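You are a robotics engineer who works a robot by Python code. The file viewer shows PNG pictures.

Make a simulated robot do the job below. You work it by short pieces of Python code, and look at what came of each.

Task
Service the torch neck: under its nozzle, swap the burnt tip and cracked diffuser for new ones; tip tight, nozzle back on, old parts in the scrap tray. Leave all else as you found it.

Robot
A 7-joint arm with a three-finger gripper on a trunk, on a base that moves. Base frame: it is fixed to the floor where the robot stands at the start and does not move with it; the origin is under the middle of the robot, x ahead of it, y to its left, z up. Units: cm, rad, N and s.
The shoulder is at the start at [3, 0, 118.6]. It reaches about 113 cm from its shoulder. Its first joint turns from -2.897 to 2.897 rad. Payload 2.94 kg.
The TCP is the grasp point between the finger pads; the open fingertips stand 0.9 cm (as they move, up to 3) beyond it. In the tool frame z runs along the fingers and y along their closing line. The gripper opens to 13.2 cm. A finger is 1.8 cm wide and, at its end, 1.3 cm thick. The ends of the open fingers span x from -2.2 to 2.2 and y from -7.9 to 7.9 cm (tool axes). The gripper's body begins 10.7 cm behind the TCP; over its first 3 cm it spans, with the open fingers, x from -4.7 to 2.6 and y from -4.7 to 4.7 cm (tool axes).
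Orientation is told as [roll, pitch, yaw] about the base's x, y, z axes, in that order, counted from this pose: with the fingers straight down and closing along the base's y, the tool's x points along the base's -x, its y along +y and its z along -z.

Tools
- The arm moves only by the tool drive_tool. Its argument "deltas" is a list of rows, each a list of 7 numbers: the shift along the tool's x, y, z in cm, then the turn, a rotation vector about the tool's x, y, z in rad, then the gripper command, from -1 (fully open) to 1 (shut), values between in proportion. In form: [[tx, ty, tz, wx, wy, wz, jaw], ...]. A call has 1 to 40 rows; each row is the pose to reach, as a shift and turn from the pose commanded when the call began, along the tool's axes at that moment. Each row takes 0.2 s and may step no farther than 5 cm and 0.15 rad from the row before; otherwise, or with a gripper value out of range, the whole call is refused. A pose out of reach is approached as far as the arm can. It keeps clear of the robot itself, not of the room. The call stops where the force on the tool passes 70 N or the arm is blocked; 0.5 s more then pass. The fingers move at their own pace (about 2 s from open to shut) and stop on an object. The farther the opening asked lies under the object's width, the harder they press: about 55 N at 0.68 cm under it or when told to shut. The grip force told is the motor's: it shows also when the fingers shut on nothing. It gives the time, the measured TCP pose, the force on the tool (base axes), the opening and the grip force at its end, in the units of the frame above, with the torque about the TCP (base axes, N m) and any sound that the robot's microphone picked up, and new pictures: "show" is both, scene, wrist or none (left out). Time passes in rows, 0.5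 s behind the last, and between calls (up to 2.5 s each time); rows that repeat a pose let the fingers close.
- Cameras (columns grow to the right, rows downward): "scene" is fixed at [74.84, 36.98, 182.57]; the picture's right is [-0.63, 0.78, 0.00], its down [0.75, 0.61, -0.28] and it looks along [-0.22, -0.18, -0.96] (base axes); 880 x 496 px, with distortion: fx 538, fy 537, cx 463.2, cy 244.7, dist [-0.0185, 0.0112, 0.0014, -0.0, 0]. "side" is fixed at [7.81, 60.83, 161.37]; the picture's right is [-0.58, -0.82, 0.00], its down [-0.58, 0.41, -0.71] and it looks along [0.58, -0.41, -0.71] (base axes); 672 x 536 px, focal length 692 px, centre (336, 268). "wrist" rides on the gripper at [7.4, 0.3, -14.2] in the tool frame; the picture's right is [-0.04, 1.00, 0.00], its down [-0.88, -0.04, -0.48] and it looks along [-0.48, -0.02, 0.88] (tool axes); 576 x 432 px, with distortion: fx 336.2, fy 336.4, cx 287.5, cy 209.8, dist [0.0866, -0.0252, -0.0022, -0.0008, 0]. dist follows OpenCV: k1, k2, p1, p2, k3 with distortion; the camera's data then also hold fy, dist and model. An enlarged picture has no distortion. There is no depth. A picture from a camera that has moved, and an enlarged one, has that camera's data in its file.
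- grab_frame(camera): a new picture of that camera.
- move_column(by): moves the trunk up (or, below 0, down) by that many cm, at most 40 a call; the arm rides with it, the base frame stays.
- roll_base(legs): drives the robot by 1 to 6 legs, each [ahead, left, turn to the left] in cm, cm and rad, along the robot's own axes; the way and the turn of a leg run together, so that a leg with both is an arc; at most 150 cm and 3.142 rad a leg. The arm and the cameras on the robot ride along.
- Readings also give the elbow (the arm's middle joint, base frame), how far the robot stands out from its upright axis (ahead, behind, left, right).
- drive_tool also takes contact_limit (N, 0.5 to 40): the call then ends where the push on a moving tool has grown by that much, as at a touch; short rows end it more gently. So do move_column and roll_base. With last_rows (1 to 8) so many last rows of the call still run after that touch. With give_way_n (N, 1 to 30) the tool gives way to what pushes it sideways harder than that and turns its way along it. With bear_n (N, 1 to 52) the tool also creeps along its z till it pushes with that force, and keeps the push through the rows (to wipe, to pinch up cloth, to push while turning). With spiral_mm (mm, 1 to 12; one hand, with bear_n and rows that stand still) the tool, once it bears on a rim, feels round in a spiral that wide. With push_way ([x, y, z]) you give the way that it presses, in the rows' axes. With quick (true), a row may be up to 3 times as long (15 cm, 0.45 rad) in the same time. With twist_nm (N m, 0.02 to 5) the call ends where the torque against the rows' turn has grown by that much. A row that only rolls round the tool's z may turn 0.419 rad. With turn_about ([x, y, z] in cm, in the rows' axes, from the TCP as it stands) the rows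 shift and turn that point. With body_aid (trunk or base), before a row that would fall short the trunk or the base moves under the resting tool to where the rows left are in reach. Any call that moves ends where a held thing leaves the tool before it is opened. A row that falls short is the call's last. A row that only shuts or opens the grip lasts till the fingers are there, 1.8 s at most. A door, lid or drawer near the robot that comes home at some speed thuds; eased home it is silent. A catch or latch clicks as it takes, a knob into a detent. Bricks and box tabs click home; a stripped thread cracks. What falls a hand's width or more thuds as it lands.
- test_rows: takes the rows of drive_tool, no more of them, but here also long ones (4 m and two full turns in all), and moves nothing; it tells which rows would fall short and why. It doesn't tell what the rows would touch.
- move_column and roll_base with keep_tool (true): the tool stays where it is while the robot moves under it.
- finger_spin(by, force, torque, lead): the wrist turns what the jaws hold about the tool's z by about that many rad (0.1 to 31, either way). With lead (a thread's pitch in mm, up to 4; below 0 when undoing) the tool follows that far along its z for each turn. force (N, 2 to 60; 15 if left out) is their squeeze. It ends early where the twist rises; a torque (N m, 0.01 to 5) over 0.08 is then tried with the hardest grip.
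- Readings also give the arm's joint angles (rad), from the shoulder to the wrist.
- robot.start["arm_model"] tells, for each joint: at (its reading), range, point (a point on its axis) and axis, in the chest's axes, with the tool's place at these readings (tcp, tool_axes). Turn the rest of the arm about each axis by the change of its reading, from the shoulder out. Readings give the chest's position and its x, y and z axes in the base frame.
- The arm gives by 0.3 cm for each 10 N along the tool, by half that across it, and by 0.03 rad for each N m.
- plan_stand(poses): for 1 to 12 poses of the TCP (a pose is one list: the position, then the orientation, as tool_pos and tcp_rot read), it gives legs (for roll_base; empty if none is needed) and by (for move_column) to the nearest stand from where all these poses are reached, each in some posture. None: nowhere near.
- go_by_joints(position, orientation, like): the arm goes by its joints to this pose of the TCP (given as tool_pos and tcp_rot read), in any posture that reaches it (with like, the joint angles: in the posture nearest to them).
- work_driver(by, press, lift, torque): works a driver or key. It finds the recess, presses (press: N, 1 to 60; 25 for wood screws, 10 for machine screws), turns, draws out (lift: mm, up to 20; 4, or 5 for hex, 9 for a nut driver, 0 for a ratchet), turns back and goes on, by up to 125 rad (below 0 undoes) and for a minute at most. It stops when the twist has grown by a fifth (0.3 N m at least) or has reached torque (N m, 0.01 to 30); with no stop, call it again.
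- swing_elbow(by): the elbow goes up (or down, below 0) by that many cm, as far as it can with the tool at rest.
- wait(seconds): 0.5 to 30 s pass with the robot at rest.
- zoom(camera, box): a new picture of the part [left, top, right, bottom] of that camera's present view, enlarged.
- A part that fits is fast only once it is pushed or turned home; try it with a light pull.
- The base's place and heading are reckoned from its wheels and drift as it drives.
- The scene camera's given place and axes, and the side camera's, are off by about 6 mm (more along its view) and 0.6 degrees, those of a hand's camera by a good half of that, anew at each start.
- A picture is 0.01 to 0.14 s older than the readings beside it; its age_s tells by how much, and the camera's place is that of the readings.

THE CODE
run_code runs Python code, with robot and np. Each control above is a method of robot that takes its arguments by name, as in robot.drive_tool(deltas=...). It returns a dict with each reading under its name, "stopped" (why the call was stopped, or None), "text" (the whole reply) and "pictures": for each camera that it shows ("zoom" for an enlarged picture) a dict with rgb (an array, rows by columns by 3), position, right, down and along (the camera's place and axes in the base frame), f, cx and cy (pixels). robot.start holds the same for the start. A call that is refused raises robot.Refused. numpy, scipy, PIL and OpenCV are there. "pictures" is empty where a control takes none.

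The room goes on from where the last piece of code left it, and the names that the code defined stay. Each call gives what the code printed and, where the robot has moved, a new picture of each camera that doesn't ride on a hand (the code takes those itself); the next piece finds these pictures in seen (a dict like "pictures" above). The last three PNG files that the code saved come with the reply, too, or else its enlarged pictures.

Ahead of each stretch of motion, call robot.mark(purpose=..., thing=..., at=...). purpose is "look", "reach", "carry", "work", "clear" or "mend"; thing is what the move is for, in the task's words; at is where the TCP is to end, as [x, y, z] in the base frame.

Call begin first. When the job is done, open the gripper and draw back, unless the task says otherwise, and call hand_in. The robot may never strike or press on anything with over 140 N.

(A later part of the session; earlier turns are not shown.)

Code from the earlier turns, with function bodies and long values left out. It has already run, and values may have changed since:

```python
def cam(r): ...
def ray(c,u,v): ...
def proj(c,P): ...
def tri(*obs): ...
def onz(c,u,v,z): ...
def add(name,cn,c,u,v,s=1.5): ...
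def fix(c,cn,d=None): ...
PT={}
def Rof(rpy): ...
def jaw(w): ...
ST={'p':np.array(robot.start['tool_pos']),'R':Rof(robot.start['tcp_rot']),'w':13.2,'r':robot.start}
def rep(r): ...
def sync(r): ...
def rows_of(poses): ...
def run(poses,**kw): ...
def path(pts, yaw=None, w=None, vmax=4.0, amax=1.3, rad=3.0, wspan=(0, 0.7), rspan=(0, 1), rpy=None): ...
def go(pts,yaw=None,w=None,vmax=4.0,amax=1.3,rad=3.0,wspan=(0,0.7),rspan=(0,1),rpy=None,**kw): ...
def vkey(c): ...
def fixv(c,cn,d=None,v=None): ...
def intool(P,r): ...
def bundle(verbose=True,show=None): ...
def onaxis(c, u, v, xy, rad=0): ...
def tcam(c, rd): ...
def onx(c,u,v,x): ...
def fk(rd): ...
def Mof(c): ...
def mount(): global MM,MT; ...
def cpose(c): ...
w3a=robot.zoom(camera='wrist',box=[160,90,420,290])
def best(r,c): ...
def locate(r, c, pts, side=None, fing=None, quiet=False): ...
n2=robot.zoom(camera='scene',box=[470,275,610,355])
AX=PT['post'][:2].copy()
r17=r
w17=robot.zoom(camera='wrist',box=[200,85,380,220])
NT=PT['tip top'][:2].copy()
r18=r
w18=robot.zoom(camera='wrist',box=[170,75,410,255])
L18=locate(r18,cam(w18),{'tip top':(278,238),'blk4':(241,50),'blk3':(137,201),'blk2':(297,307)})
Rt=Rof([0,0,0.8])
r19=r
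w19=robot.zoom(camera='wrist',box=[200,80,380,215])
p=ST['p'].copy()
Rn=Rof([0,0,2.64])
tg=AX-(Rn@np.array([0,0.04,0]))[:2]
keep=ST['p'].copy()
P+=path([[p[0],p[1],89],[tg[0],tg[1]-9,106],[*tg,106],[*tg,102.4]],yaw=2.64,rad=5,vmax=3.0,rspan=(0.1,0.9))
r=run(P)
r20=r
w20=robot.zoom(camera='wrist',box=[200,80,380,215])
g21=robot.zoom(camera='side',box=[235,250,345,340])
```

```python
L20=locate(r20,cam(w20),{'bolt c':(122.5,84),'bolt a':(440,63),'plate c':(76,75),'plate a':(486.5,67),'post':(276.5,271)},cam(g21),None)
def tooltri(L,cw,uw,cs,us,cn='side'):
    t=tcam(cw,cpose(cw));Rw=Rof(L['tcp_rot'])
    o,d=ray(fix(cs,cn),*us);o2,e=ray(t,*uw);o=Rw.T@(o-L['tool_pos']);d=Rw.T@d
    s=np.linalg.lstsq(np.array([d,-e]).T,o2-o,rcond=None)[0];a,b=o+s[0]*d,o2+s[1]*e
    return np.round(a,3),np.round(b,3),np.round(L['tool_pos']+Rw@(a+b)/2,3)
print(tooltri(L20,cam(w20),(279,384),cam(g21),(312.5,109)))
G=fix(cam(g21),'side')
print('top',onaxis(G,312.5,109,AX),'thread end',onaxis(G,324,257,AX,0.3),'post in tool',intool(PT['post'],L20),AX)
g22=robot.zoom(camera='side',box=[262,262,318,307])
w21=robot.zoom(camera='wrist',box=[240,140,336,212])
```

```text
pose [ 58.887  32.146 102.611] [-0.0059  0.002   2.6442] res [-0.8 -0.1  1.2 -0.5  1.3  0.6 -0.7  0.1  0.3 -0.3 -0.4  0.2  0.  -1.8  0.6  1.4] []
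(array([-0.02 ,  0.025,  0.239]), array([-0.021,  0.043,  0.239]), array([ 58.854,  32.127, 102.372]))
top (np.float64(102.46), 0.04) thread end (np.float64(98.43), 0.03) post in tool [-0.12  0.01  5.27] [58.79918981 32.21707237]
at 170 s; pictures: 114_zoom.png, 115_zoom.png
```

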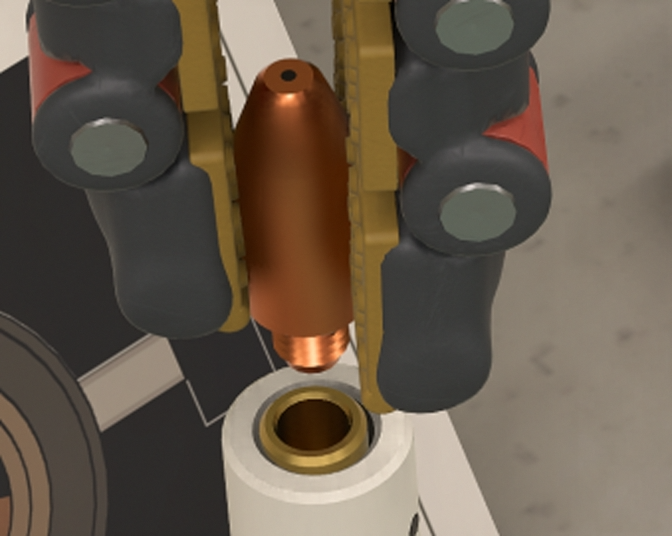

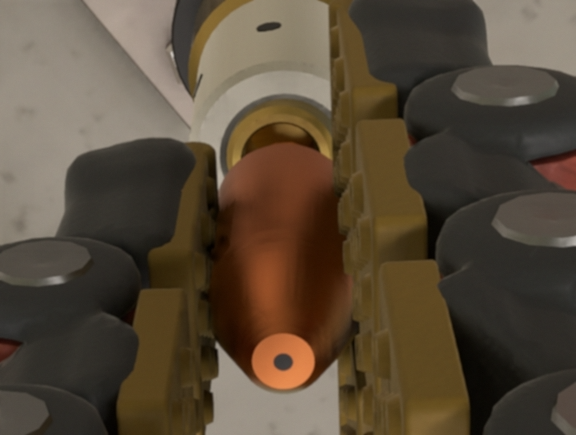

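```python
t=tcam(cam(w21),cpose(cam(w21)));o,d=ray(t,278.5,156);print(o+d*(5.25-o[2])/d[2])
sync(L20);ST['R']=Rof([-0.004,0.001,2.644])
Rn=Rof([0,0,2.644]);tg=AX-(Rn@np.array([-0.02,0.035,0]))[:2]
P=[(np.array([*tg,z]),Rn,0.7) for z in [102.35,102.1,101.9,101.75,101.65,101.55,101.45,101.35,101.25,101.15,101.05]]
r=run(P,contact_limit=3.5);r21=r
w22=robot.zoom(camera='wrist',box=[200,80,380,215])
g23=robot.zoom(camera='side',box=[235,250,345,340])
print(cpose(cam(w22)))
```

```text
[-0.1465776  -0.00638012  5.25      ]
time: 172.0 | tool_pos: [58.87, 32.28, 101.52] | tcp_rot: [-0.006, 0.0, 2.642] | contact_force: [-2.5, -1.6, 0.4] | moment: [0.03, 0.08, -0.02] | gripper_width: 1.19 | gripper_force: 25.1 | joint angles: [-0.522, 0.398, 0.469, 1.356, 0.005, 0.909, -2.124] | joints allow a turn about the tool's z of: [5.061, -0.873] | stopped in row 8: the force on the tool changed by as much as was asked; the commanded pose now lies on the row's line, as far along as the tool got
{'tool_pos': array([ 58.781,  32.212, 101.661]), 'tcp_rot': array([-0.0037, -0.0013,  2.6431])}
at 172 s; pictures: scene, side, 117_zoom.png, 118_zoom.png
```

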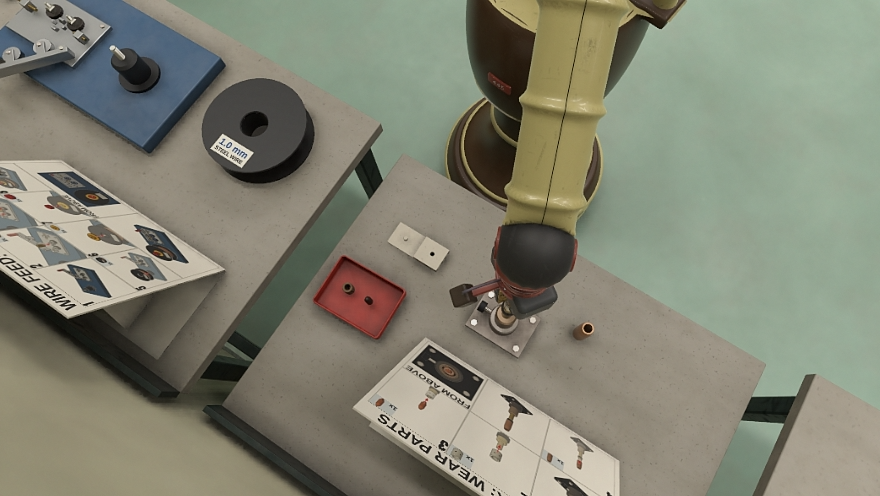

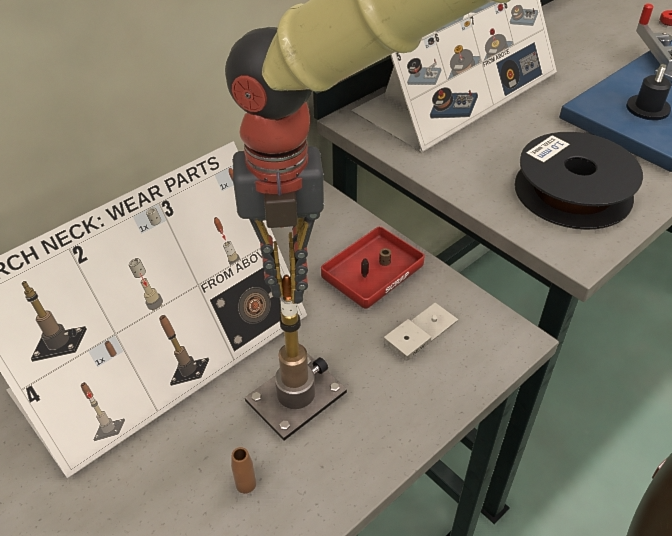

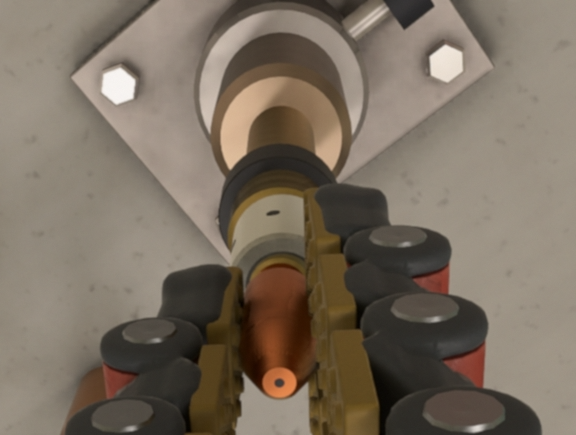

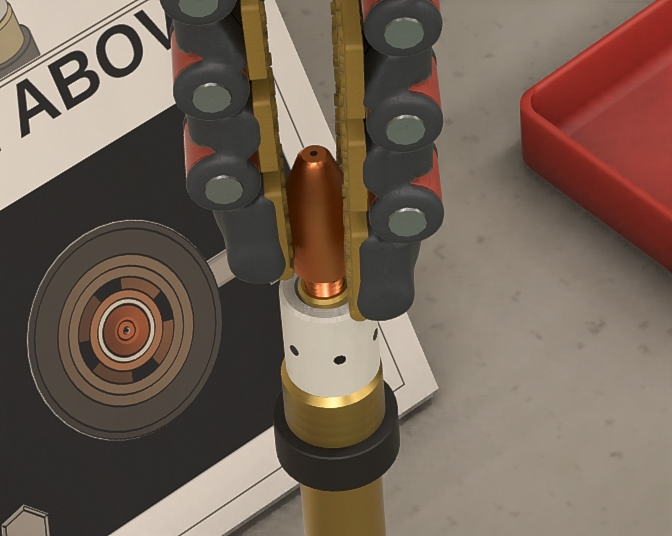

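```python
L21=locate(r21,cam(w22),{'bolt c':(118.5,85),'bolt a':(446,62.5),'plate c':(71,76),'plate a':(494,66.5)})
print(tooltri(L21,cam(w22),(279,383),cam(g23),(313.5,153.5)))
G=fix(cam(g23),'side')
print('top',onaxis(G,313.5,153.5,AX),'shoulder',onaxis(G,324,285,AX,0.65),'post in tool',intool(PT['post'],L21))
g24=robot.zoom(camera='side',box=[262,262,318,307])
```

```text
pose [ 58.834  32.257 101.559] [-0.0051 -0.0006  2.643 ] res [ 0.1  0.2 -0.5 -0.2  0.   0.4  0.4  0.3 -0.2  0.4  0.4  0.3 -0.8 -1.1] []
(array([-0.047,  0.044,  0.327]), array([-0.047,  0.042,  0.327]), array([ 58.772,  32.244, 101.232]))
top (np.float64(101.19), -0.01) shoulder (np.float64(97.97), -0.02) post in tool [-0.01  0.07  4.21]
at 172 s; pictures: 120_zoom.png
```

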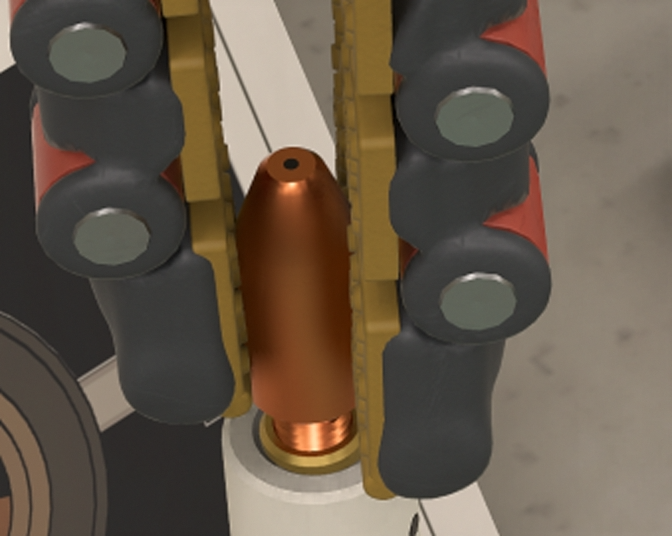

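```python
robot.mark(purpose='work',thing='new tip',at=[*AX,100.9])
ang=np.cumsum([0.08,0.16]+[0.25]*17+[0.16,0.08])
rows=[[0,0,0,0,0,float(a),jaw(0.7)] for a in ang]
tr=robot.test_rows(deltas=rows);print(tr['text'])
r=robot.drive_tool(deltas=rows,bear_n=4,twist_nm=0.25,turn_about=[0,0.04,0]);rep(r);sync(r);r22=r
w23=robot.zoom(camera='wrist',box=[200,80,380,215])
g25=robot.zoom(camera='side',box=[235,250,345,340])
print(cpose(cam(w23)))
```

```text
every row is in reach
time: 176.6 | tool_pos: [58.77, 32.3, 101.35] | tcp_rot: [-0.004, -0.006, -2.094] | contact_force: [-3.6, 0.3, 2.4] | moment: [0.04, -0.01, 0.01] | gripper_width: 1.12 | gripper_force: 24.7 | joint angles: [-0.524, 0.407, 0.468, 1.347, 0.002, 0.923, 2.616] | joints allow a turn about the tool's z of: [0.349, -5.585]
{'tool_pos': array([ 58.643,  32.224, 101.427]), 'tcp_rot': array([-0.0049, -0.006 , -2.0926])}
at 177 s; pictures: scene, side, 123_zoom.png, 124_zoom.png
```

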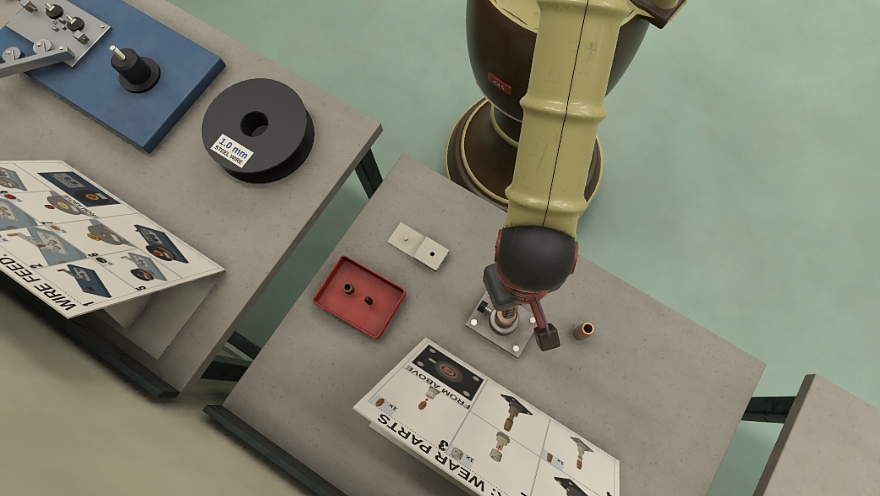

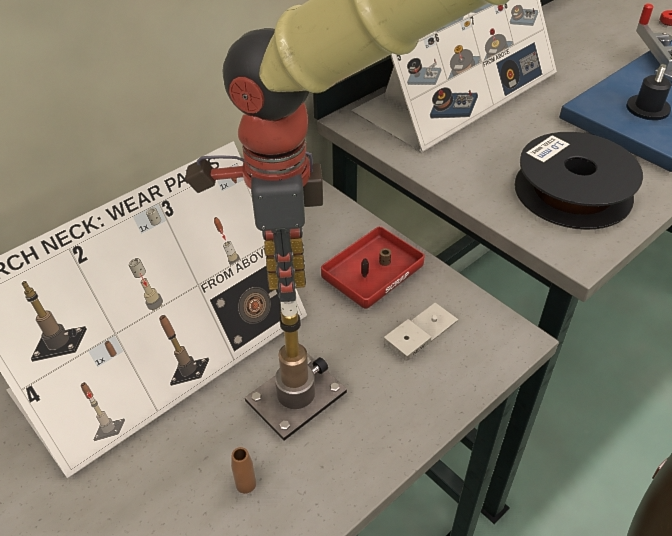

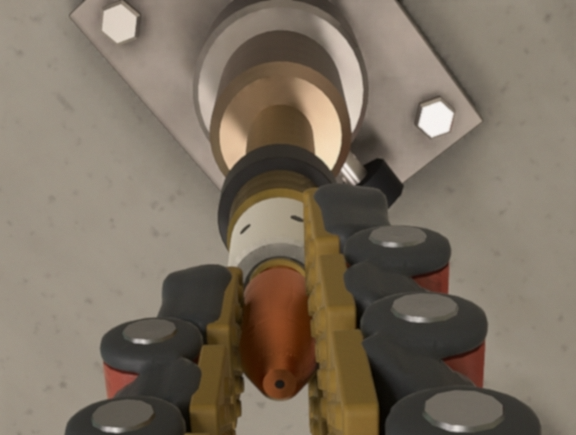

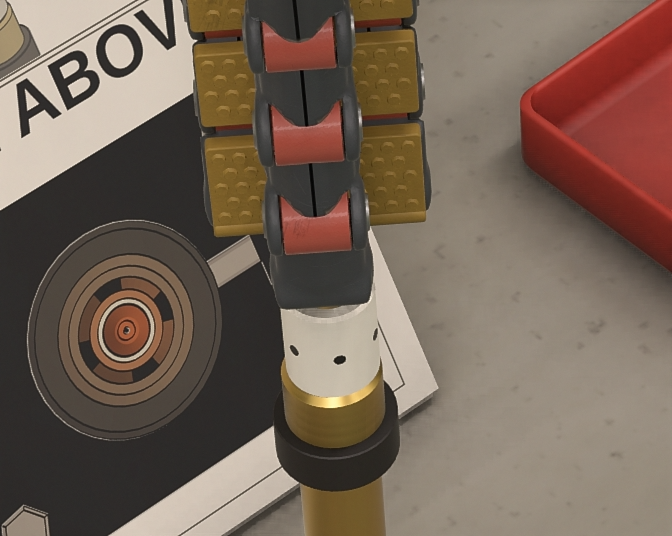

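```python
r=robot.finger_spin(by=18.85,force=20,lead=1.25);rep(r);sync(r);r23=r
w24=robot.zoom(camera='wrist',box=[200,80,380,215])
g26=robot.zoom(camera='side',box=[235,250,345,340])
print(cpose(cam(w24)))
```

```text
time: 221.9 | tool_pos: [58.6, 32.2, 100.8] | tcp_rot: [-0.006, 0.011, -2.109] | contact_force: [0.5, 0.1, 0.9] | mean force: [0.98, 0.59, -0.51] | moment: [-0.01, 0.02, 0.0] | gripper_width: 1.76 | gripper_force: 0.1 | joint angles: [-0.52, 0.394, 0.478, 1.365, 0.014, 0.89, 2.62] | fingers rolled: 18.85 | strokes: 7
{'tool_pos': array([ 58.766,  32.043, 100.978]), 'tcp_rot': array([-0.0042,  0.0127, -2.1085])}
at 222 s; pictures: scene, side, 127_zoom.png, 128_zoom.png
```

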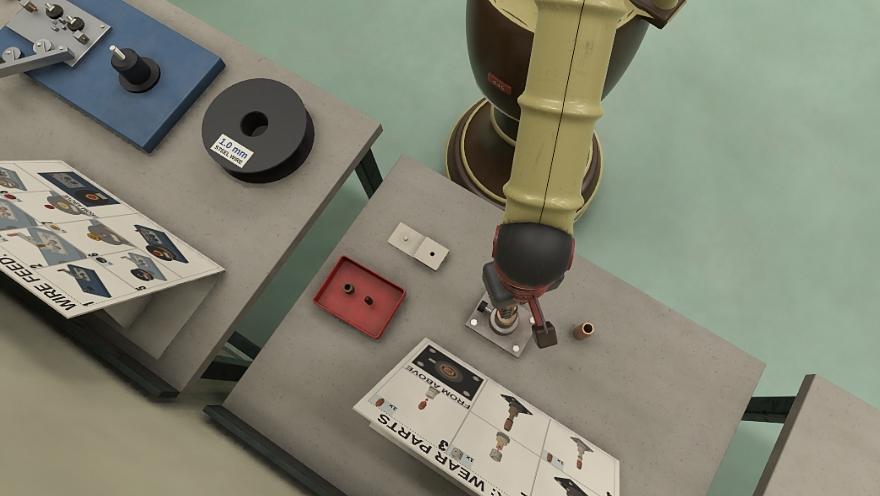

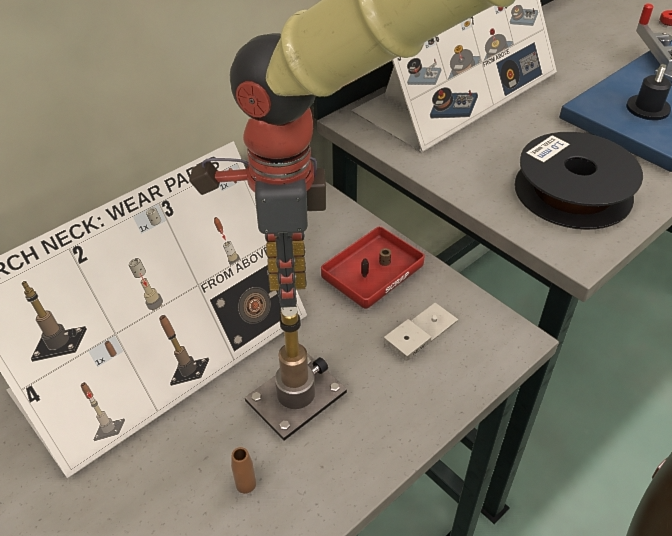

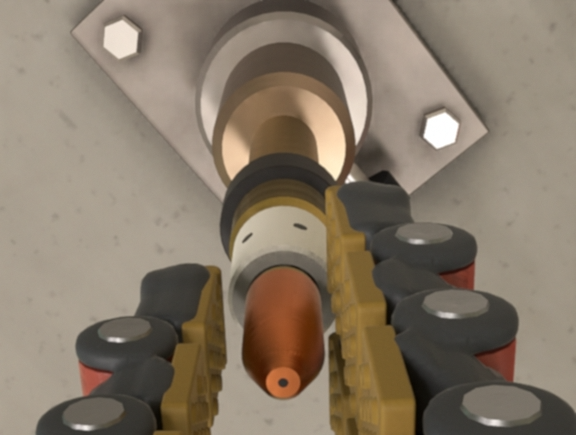

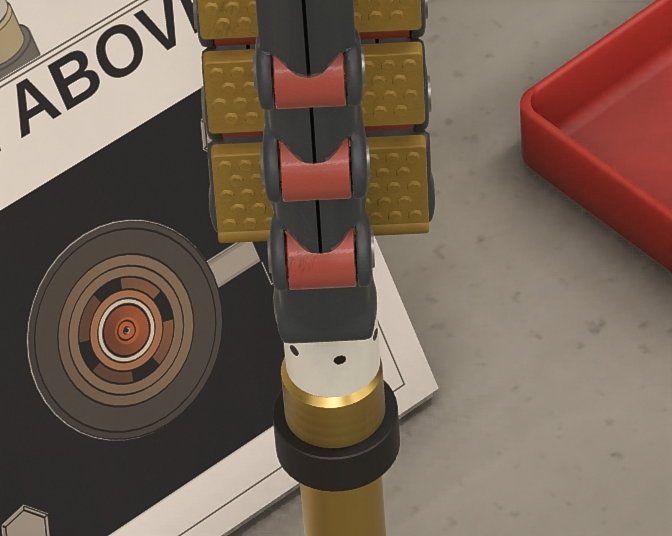

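```python
L23=locate(r23,cam(w24),{'bolt b':(122,38),'bolt a':(441,129),'plate b':(71,34),'plate a':(488,131)}) if False else None
r=robot.finger_spin(by=14,force=20,torque=0.5,lead=1.25);rep(r);sync(r);r24=r
w25=robot.zoom(camera='wrist',box=[200,80,380,215])
g27=robot.zoom(camera='side',box=[225,240,350,340])
print(cpose(cam(w25)))
```

```text
time: 286.3 | tool_pos: [58.83, 32.25, 100.52] | tcp_rot: [0.0, 0.003, 1.611] | contact_force: [0.3, -0.6, -0.6] | mean force: [-0.6, -0.58, -0.03] | moment: [0.02, -0.04, -0.01] | gripper_width: 1.76 | gripper_force: 0.1 | joint angles: [-0.524, 0.403, 0.483, 1.351, -0.003, 0.899, -1.082] | fingers rolled: 11.572 | strokes: 11 | stopped: it turns too hard, or the strokes slip, at about 0.34 N m
{'tool_pos': array([ 58.797,  32.235, 100.503]), 'tcp_rot': array([-0.    ,  0.0036,  1.6087])}
at 286 s; pictures: scene, side, 131_zoom.png, 132_zoom.png
```

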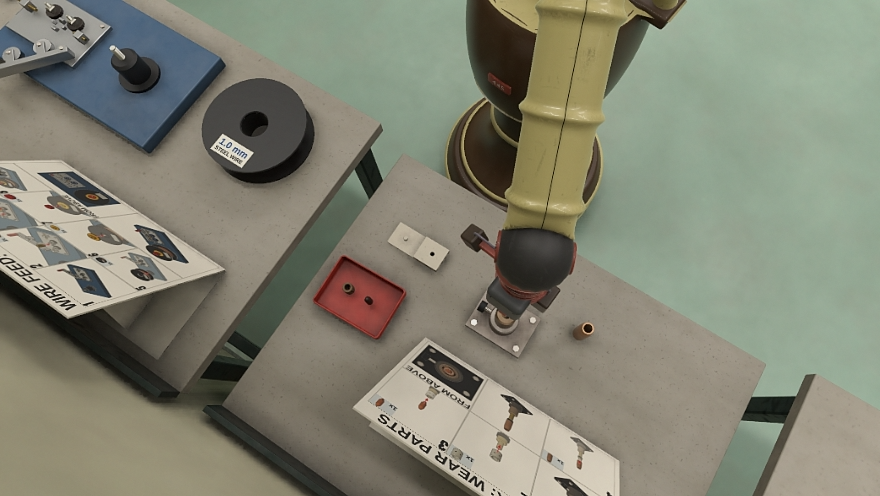

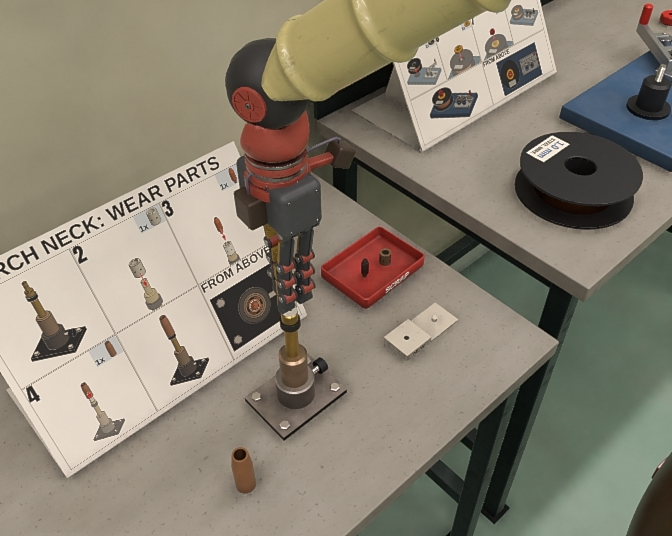

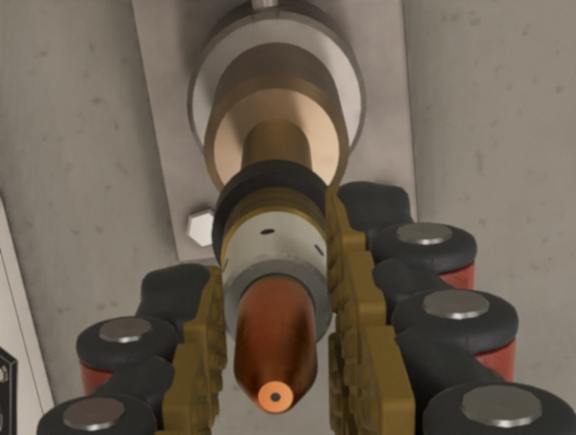

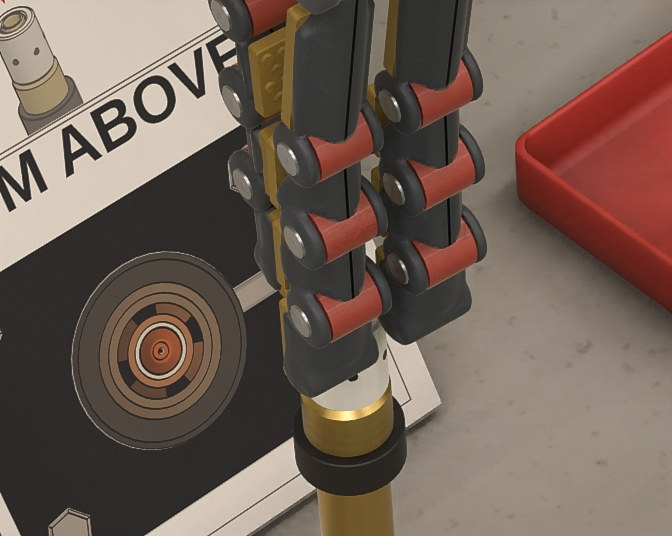

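```python
NZ=onz(fix(cam(n2),'scene'),737.5,331.5,83.27);print(NZ)
n6=robot.zoom(camera='side',box=[195,430,295,510]);print(proj(fix(cam(n6),'side'),NZ))
assert np.linalg.norm(NZ[:2]-[51.03,45.2])<0.4
best(r24,cam(w25));ST['w']=1.76;p=ST['p'].copy()
robot.mark(purpose='reach',thing='nozzle',at=[NZ[0],NZ[1],81.6])
r=go([[p[0],p[1],108.0],[NZ[0],NZ[1],107],[NZ[0],NZ[1],87.5]],yaw=-0.5,w=4.2,wspan=(0,0.25),rad=3.5,vmax=3.2,rspan=(0.1,0.9))
r25=r
w26=robot.zoom(camera='wrist',box=[160,90,420,290])
n7=robot.zoom(camera='side',box=[225,240,350,340])
print(cpose(cam(w26)))
```

```text
[51.05 45.09 83.27]
[301.86394193 169.74869159]
time: 293.0 | tool_pos: [51.1, 45.11, 87.44] | tcp_rot: [0.0, -0.001, -0.495] | contact_force: [0.5, -0.6, -0.3] | moment: [-0.02, -0.01, 0.0] | gripper_width: 4.29 | gripper_force: 0.1 | joint angles: [-0.752, 0.593, 0.548, 1.271, -0.002, 0.723, 1.25] | joints allow a turn about the tool's z of: [1.745, -4.189]
{'tool_pos': array([51.133, 44.977, 87.488]), 'tcp_rot': array([-0.0001, -0.0024, -0.4968])}
at 293 s; pictures: scene, side, 134_zoom.png, 136_zoom.png, 137_zoom.png
```

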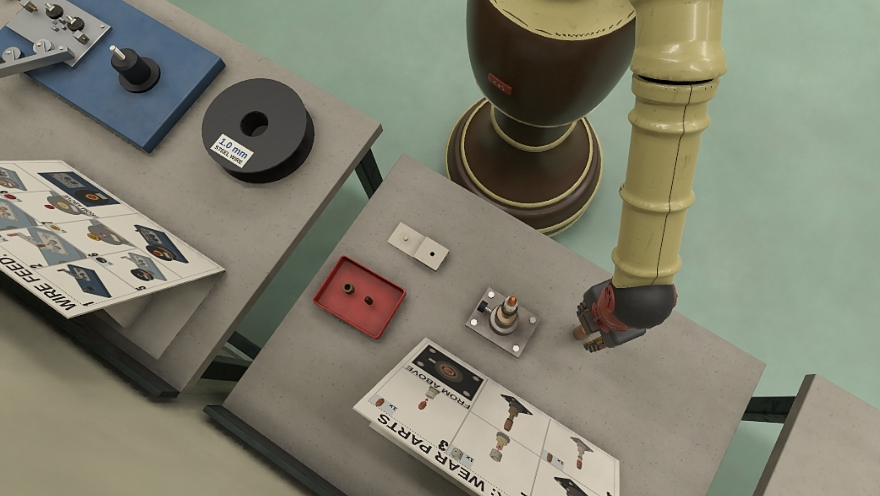

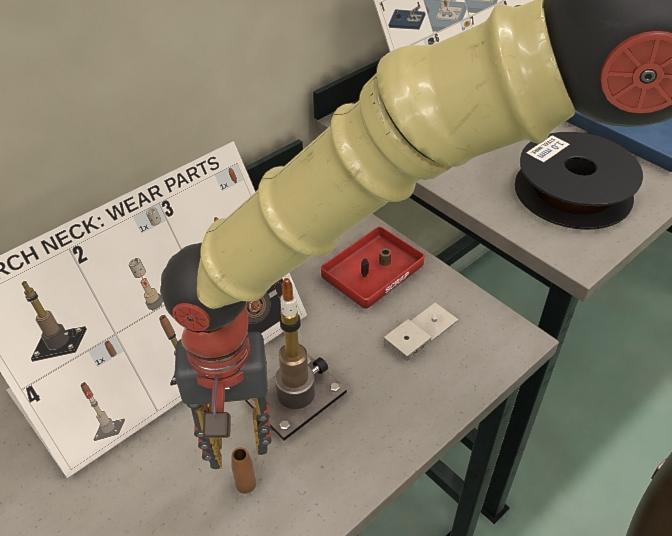

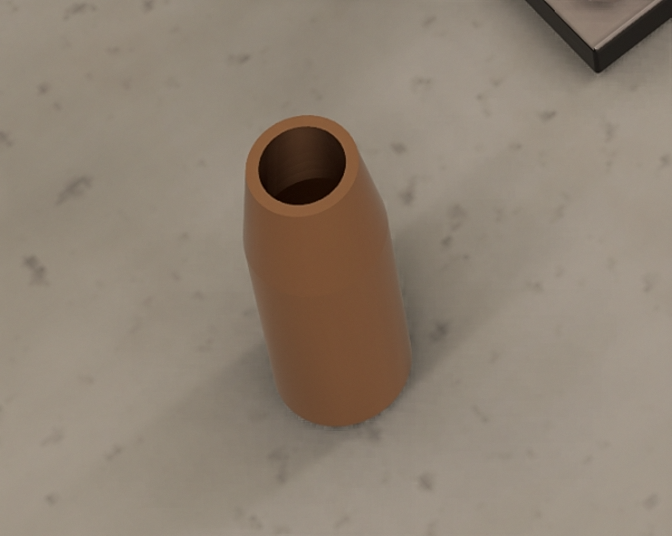

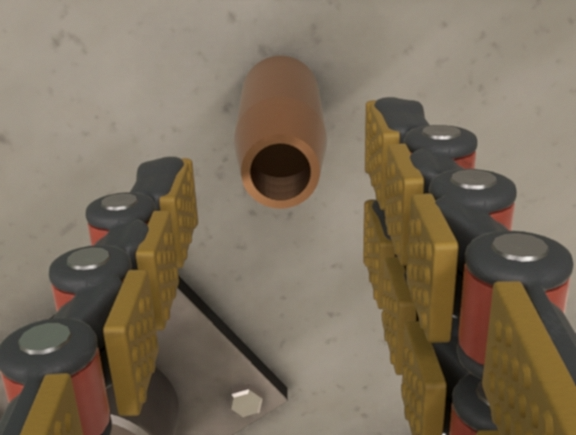

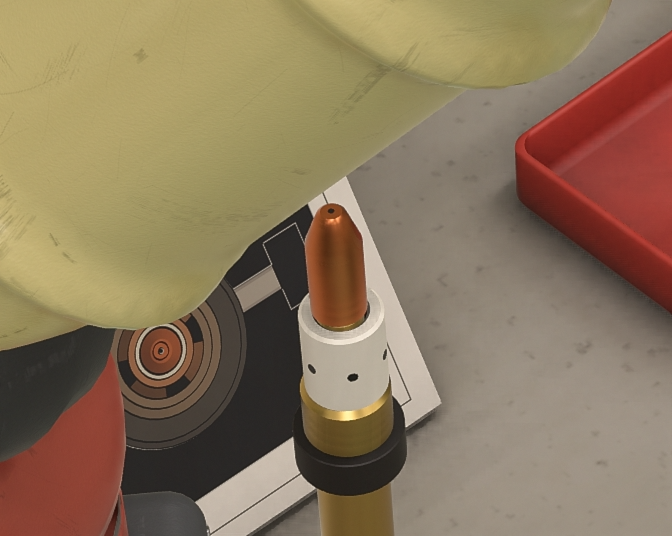

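```python
print('new tip top',onaxis(fix(cam(n7),'side'),331,211,AX),PT['old top'])
PT['nz'],e=tri((fix(cam(n2),'scene'),737.5,331.5),(fix(cam(n6),'side'),302.5,165.5));print(PT['nz'],e)
L25=locate(r25,cam(w26),{'nz':(280.5,171.5),'bolt b':(246.5,404.5),'plate b':(287,400)})
print(intool(PT['nz'],L25))
sync(L25);Rz=Rof([0,0,-0.497]);tg=PT['nz']-Rz@np.array([0,0.03,-1.7])
P=path([tg],yaw=-0.497,w=3.5,vmax=1.6,amax=0.7)
P+=[(P[-1][0],P[-1][1],2.9)]+[(P[-1][0],P[-1][1],1.7)]*3
r=run(P);r26=r
w27=robot.zoom(camera='wrist',box=[160,90,420,290])
n8=robot.zoom(camera='side',box=[195,430,295,510])
print(tg,cpose(cam(w27)))
```

```text
new tip top (np.float64(100.57), -0.0) [ 58.79005078  32.2177863  100.56710251]
[51.07 45.07 83.37] [0.01, 0.01]
pose [48.559 44.545 87.258] [-0.0186  0.0423 -0.5458] res [-42.6  -8.3  -3.4 -15.5  36.7 -41.6  68.5  73.5 -41.1 -42.4 -77.8 -83.3] []
[-2.04  1.82  3.77]
time: 296.4 | tool_pos: [53.93, 45.61, 81.95] | tcp_rot: [0.024, -0.045, -0.451] | contact_force: [-0.2, -0.1, -0.2] | mean force: [-0.18, 0.25, -0.04] | moment: [0.05, -0.02, 0.0] | gripper_width: 1.67 | gripper_force: 0.1 | joint angles: [-0.744, 0.709, 0.555, 1.189, -0.052, 0.646, 1.234] | joints allow a turn about the tool's z of: [1.745, -4.189]
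[51.05569628 45.04362949 81.67      ] {'tool_pos': array([53.934, 45.56 , 81.88 ]), 'tcp_rot': array([ 0.0242, -0.0443, -0.4495])}
at 296 s; pictures: scene, side, 140_zoom.png, 141_zoom.png
```

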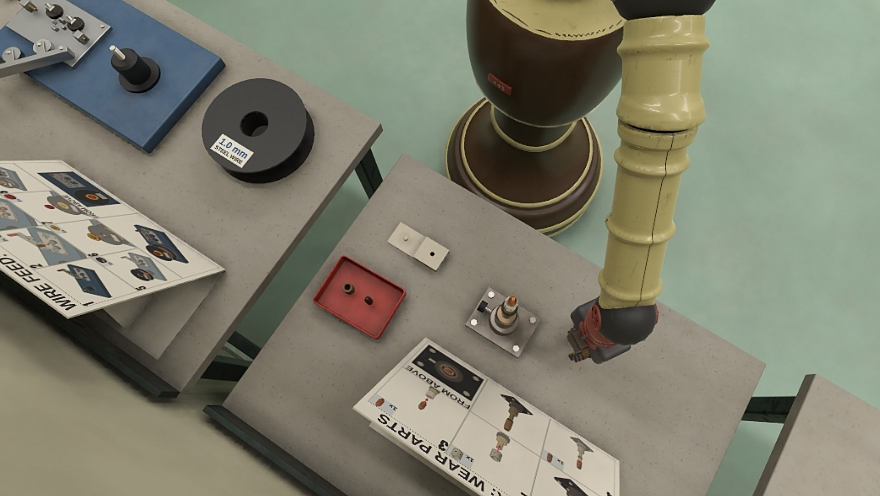

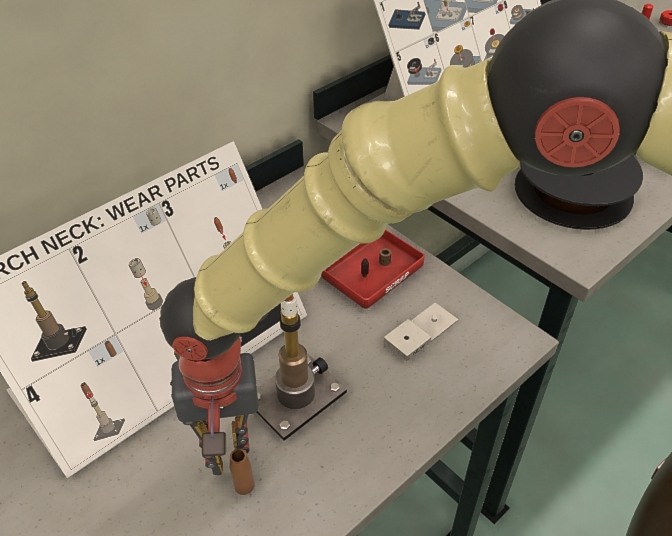

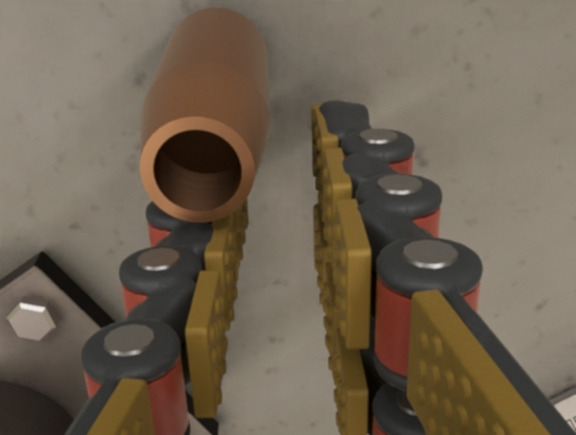

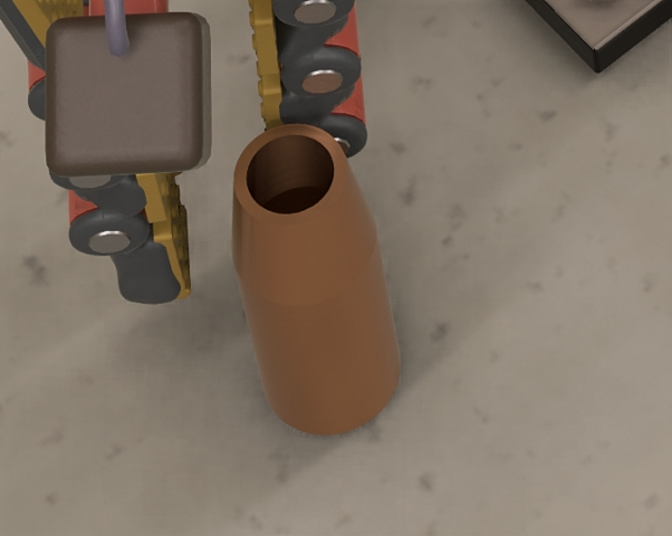

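```python
L25=locate(r25,cam(w26),{'nz':(280.5,171.5),'bolt c':(246.5,404.5),'plate c':(287,400)})
print(intool(PT['nz'],L25))
PT['nz2']=onz(fix(cam(n8),'side'),290.5,174.5,PT['nz'][2]);print(PT['nz2'])
L26=locate(r26,cam(w27),{'nz2':(198,168),'bolt b':(31,322),'plate b':(36,264)})
print('top in tool',intool(PT['nz2'],L26),'at fingertips',intool(PT['nz2']-[0,0,4.5],L26))
print('foot before',onaxis(fix(cam(n6),'side'),352,425,PT['nz'],1.33),'now',onaxis(fix(cam(n8),'side'),341,432,PT['nz2'],1.33))
n9=robot.zoom(camera='scene',box=[540,300,660,380])
```

```text
pose [51.109 45.035 87.404] [-0.     -0.0007 -0.496 ] res [-0.1 -0.1 -1.   0.   0.8 -0.1 -0.1  1.1 -0.2 -1.4  0.2 -0.8] []
[0.05 0.01 4.03]
[51.03 45.33 83.37]
pose [53.886 45.565 81.841] [ 0.0248 -0.0437 -0.4506] res [-0.8 -0.3 -1.2  0.6  0.8 -0.3 -0.5  1.2 -0.2 -1.   0.7 -1.4] []
top in tool [ 2.4  -1.41 -1.67] at fingertips [ 2.6  -1.53  2.82]
foot before (np.float64(75.73), -0.06) now (np.float64(75.8), -0.07)
at 296 s; pictures: 143_zoom.png
```

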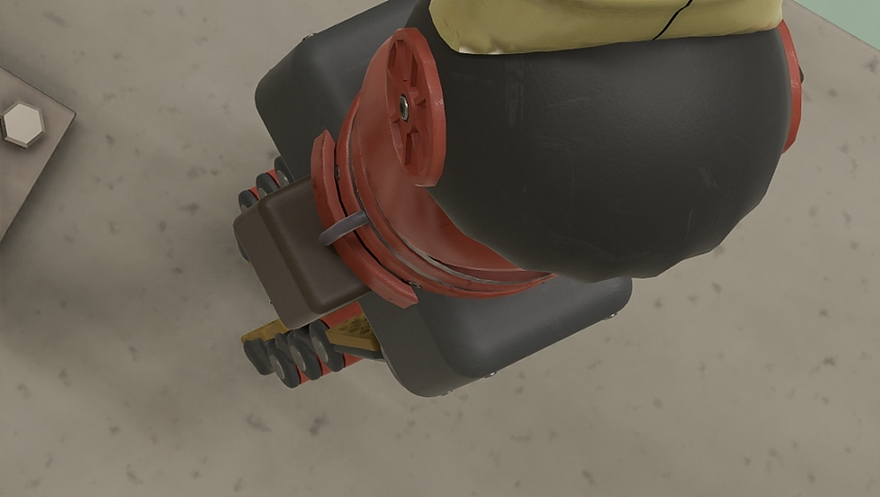

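```python
_loc=locate
def locate(r,c,pts,side=None,fing=None):
    L=_loc(r,c,pts,side,fing)
    assert np.linalg.norm(L['tool_pos']-r['tool_pos'])<0.45,'fit far from the reading'
    return L
sync(L26);Rz=Rof([0,0,-0.497]);tg=PT['nz2']-Rz@np.array([0,0.03,-1.7])
robot.mark(purpose='mend',thing='nozzle',at=tg.tolist())
p=ST['p'].copy();Rc=ST['R'];q=p+Rc@[-0.6,0,0]
P=[(p+Rc@[-0.3,0,0],Rc,1.7),(q,Rc,1.7),(q,Rc,4.4),(q,Rc,4.4)]
ST['p']=q.copy();ST['w']=4.4
P+=path([tg+Rz@[-3.1,0,0],tg],yaw=-0.497,rad=1.0,vmax=0.9,amax=0.4,rspan=(0,0.6))
ST['p']=p
r=run(P);r27=r
w28=robot.zoom(camera='wrist',box=[160,90,420,290])
n10=robot.zoom(camera='side',box=[195,430,295,510])
print(tg,cpose(cam(w28)))
```

```text
time: 300.0 | tool_pos: [50.98, 45.46, 81.76] | tcp_rot: [-0.007, -0.005, -0.498] | contact_force: [0.9, 0.2, 0.4] | moment: [0.0, -0.01, 0.01] | gripper_width: 4.36 | gripper_force: 0.2 | joint angles: [-0.761, 0.686, 0.565, 1.223, -0.01, 0.667, 1.265] | joints allow a turn about the tool's z of: [1.745, -4.189]
[51.01569628 45.30362949 81.67      ] {'tool_pos': array([50.935, 45.356, 81.834]), 'tcp_rot': array([-0.0081, -0.0041, -0.4983])}
at 300 s; pictures: scene, side, 145_zoom.png, 146_zoom.png
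```

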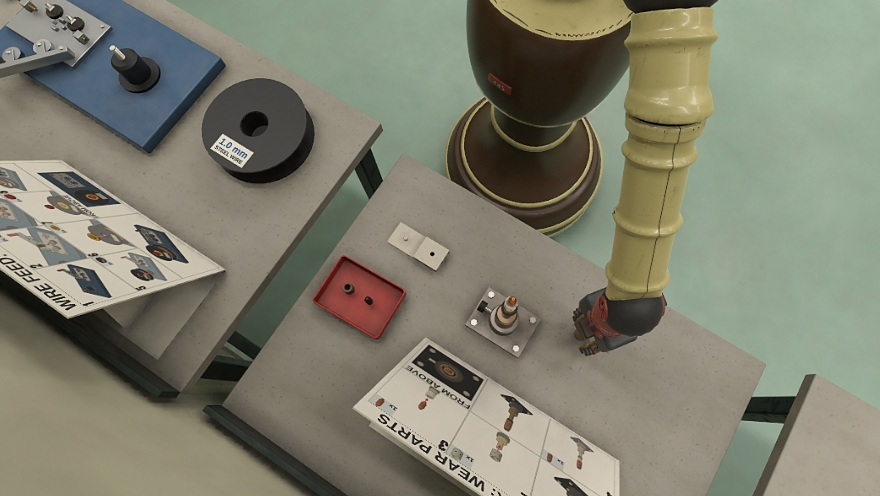

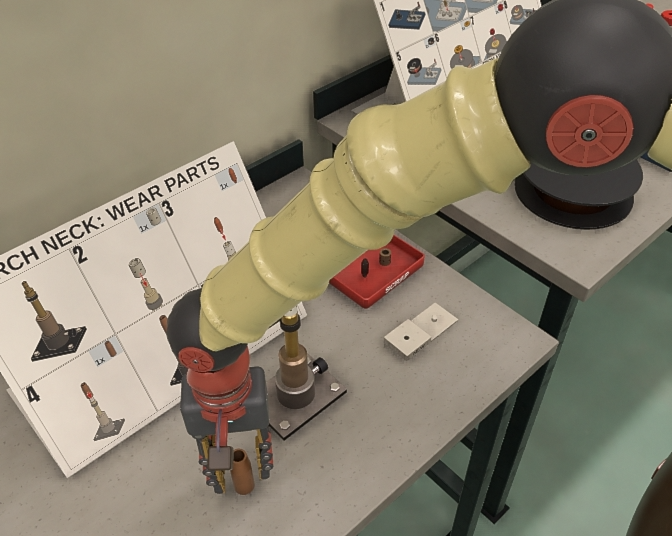

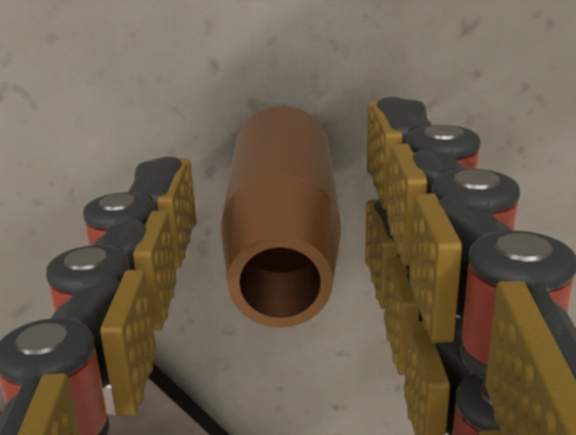

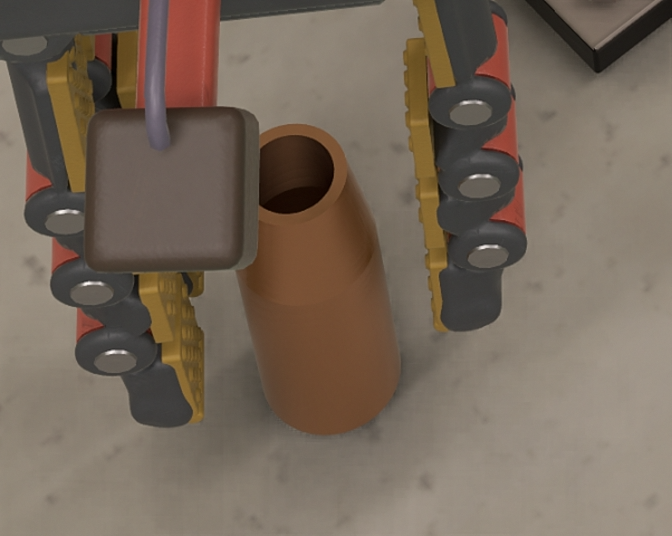

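```python
print(onx(tcam(cam(w28),cpose(cam(w28))),280,280,0))
p=ST['p'].copy()
robot.mark(purpose='reach',thing='nozzle',at=p.tolist())
r=run([(p,ST['R'],3.0)]+[(p,ST['R'],1.7)]*3)
assert 2.4<r['gripper_width']<2.9
robot.mark(purpose='carry',thing='nozzle',at=[*AX,101.0])
ST['R']=Rof([-0.003,-0.002,-0.498]);ST['p']=np.array([50.98,45.36,81.74])
tg=AX-(Rz@np.array([0,0.03,0]))[:2]
r=go([[p[0],p[1],110.0],[*tg,110.5],[*tg,107.2]],yaw=-0.498,rad=5,vmax=3.2)
r28=r
w29=robot.zoom(camera='wrist',box=[160,75,420,275])
g28=robot.zoom(camera='side',box=[225,215,350,315])
print(cpose(cam(w29)))
```

```text
[ 0.    0.   -1.64]
time: 302.3 | tool_pos: [50.94, 45.46, 81.76] | tcp_rot: [-0.009, 0.005, -0.495] | contact_force: [-0.3, -0.2, 0.3] | mean force: [-0.18, 0.14, 0.21] | moment: [0.02, 0.0, -0.01] | gripper_width: 2.62 | gripper_force: 47.3 | joint angles: [-0.757, 0.688, 0.564, 1.222, 0.002, 0.67, 1.253] | joints allow a turn about the tool's z of: [1.745, -4.189]
time: 306.9 | tool_pos: [58.73, 32.0, 107.21] | tcp_rot: [-0.001, 0.002, -0.497] | contact_force: [-0.5, 0.6, -1.4] | moment: [-0.03, -0.02, -0.02] | gripper_width: 2.62 | gripper_force: 48.2 | joint angles: [-0.522, 0.353, 0.429, 1.34, 0.002, 1.018, 1.018] | joints allow a turn about the tool's z of: [1.92, -4.014]
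{'tool_pos': array([ 58.726,  32.187, 107.293]), 'tcp_rot': array([-0.0031,  0.0025, -0.496 ])}
at 307 s; pictures: scene, side, 150_zoom.png, 151_zoom.png
```

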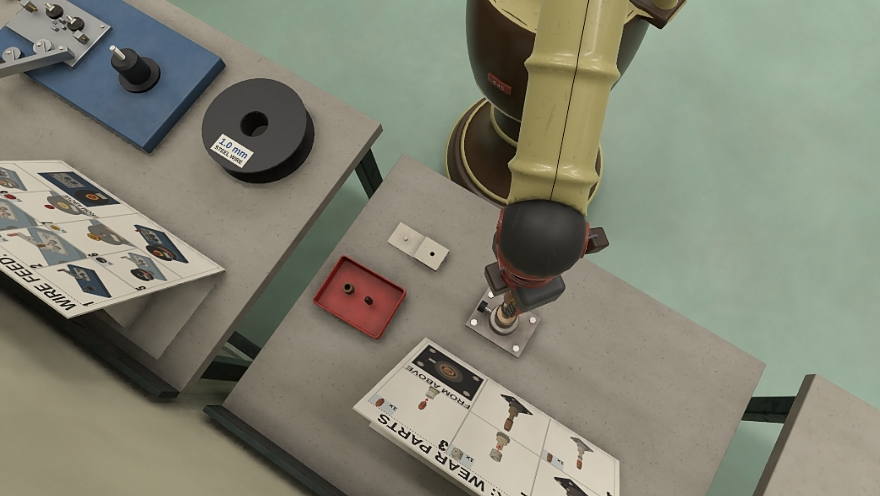

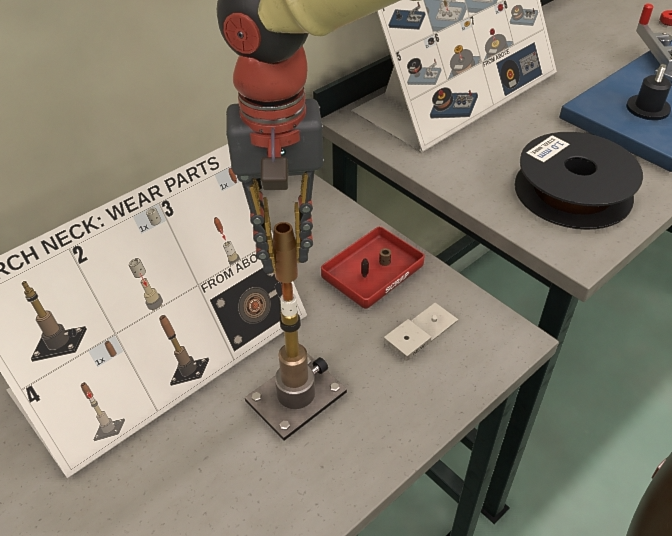

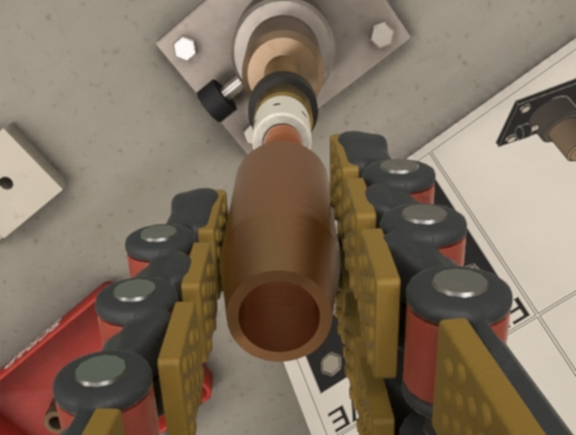

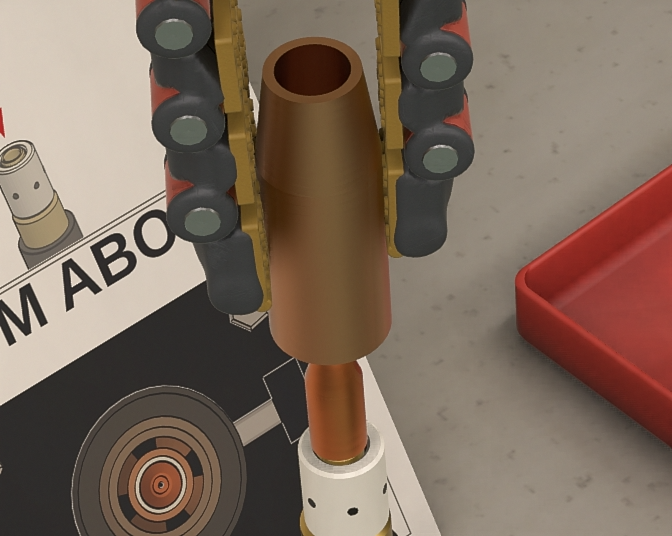

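```python
L28=locate(r28,cam(w29),{'bolt a':(184.5,48),'bolt c':(382,34),'plate a':(155.5,43),'plate c':(410.5,36)},cam(g28),[(2.18,(331,134),(270,312)),(.88,(227,191),(390,257))])
print('post in tool',intool(PT['post'],L28),'axis at nozzle foot',intool([*AX,101.2],L28),'at top',intool([*AX,108.9],L28))
print(tooltri(L28,cam(w29),(279,314.5),cam(g28),(312,69)))
G=fix(cam(g28),'side')
print('top',onaxis(G,312,69,AX),'foot',onaxis(G,332,365,AX,1.33),'sides',onaxis(G,269,322,AX),onaxis(G,391.5,318,AX))
t=tcam(cam(w29),cpose(cam(w29)))
for uv,z in[((279,314.5),-1.64),((279,138),5.96)]:
    o,d=ray(t,*uv);print(o+d*(z-o[2])/d[2])
t=tcam(cam(w3a),cpose(cam(w3a)))
for uv,z in[((281.5,289),-2.05),((280,111),5.55)]:
    o,d=ray(t,*uv);print('first grip',o+d*(z-o[2])/d[2])
print(ST['p'])
```

```text
pose [ 58.726  32.144 107.156] [-0.0016  0.0013 -0.4968] res [-0.   0.8 -1.6  0.4 -0.8 -0.3  0.2 -0.1  0.1  0.5  0.1  0.1  0.1  0.8  1.  -0.4 -1.  -1.5] [array([2.18, 1.31, 3.09]), array([ 0.88, -1.28,  2.96])]
post in tool [-0.04  0.11  9.81] axis at nozzle foot [-0.04  0.11  5.96] at top [-0.03  0.1  -1.74]
(array([ 0.061,  0.02 , -1.833]), array([ 0.06 , -0.014, -1.834]), array([ 58.678,  32.177, 108.99 ]))
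top (np.float64(108.91), 0.08) foot (np.float64(101.32), -0.02) sides (np.float64(101.51), -1.33) (np.float64(101.31), 1.39)
[-0.05103587 -0.01894872 -1.64      ]
[1.29273673 0.01898462 5.96      ]
first grip [ 0.03103126  0.03327883 -2.05      ]
first grip [1.27320222 0.04634129 5.55      ]
[ 58.7848861   32.19070186 107.2       ]
at 307 s; pictures: none, as the robot has not moved
```

```python
q=ST['p']+ST['R']@np.array([-0.02,0.06,0])
zs=[106.9,106.4,105.9,105.4,104.9,104.4,104.0,103.65,103.35,103.05,102.75,102.4,102.0,101.6,101.25,100.95,100.7,100.45,100.2,99.95,99.75,99.55,99.35,99.2]
r=run([(np.array([q[0],q[1],z]),ST['R'],1.7) for z in zs],contact_limit=7);r29=r
w30=robot.zoom(camera='wrist',box=[160,90,420,290])
g29=robot.zoom(camera='side',box=[225,250,350,350])
print(cpose(cam(w30)))
```

```text
time: 312.1 | tool_pos: [58.81, 32.17, 99.81] | tcp_rot: [-0.003, 0.008, -0.497] | contact_force: [0.5, 0.8, -1.0] | moment: [0.0, 0.0, 0.01] | gripper_width: 2.62 | gripper_force: 48.0 | joint angles: [-0.522, 0.415, 0.485, 1.347, 0.007, 0.899, 1.014] | joints allow a turn about the tool's z of: [1.92, -4.014] | stopped in row 24: the force on the tool changed by as much as was asked; the commanded pose now lies on the row's line, as far along as the tool got
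{'tool_pos': array([58.807, 32.243, 99.806]), 'tcp_rot': array([-0.0054,  0.0103, -0.4973])}
at 312 s; pictures: scene, side, 154_zoom.png, 155_zoom.png
```

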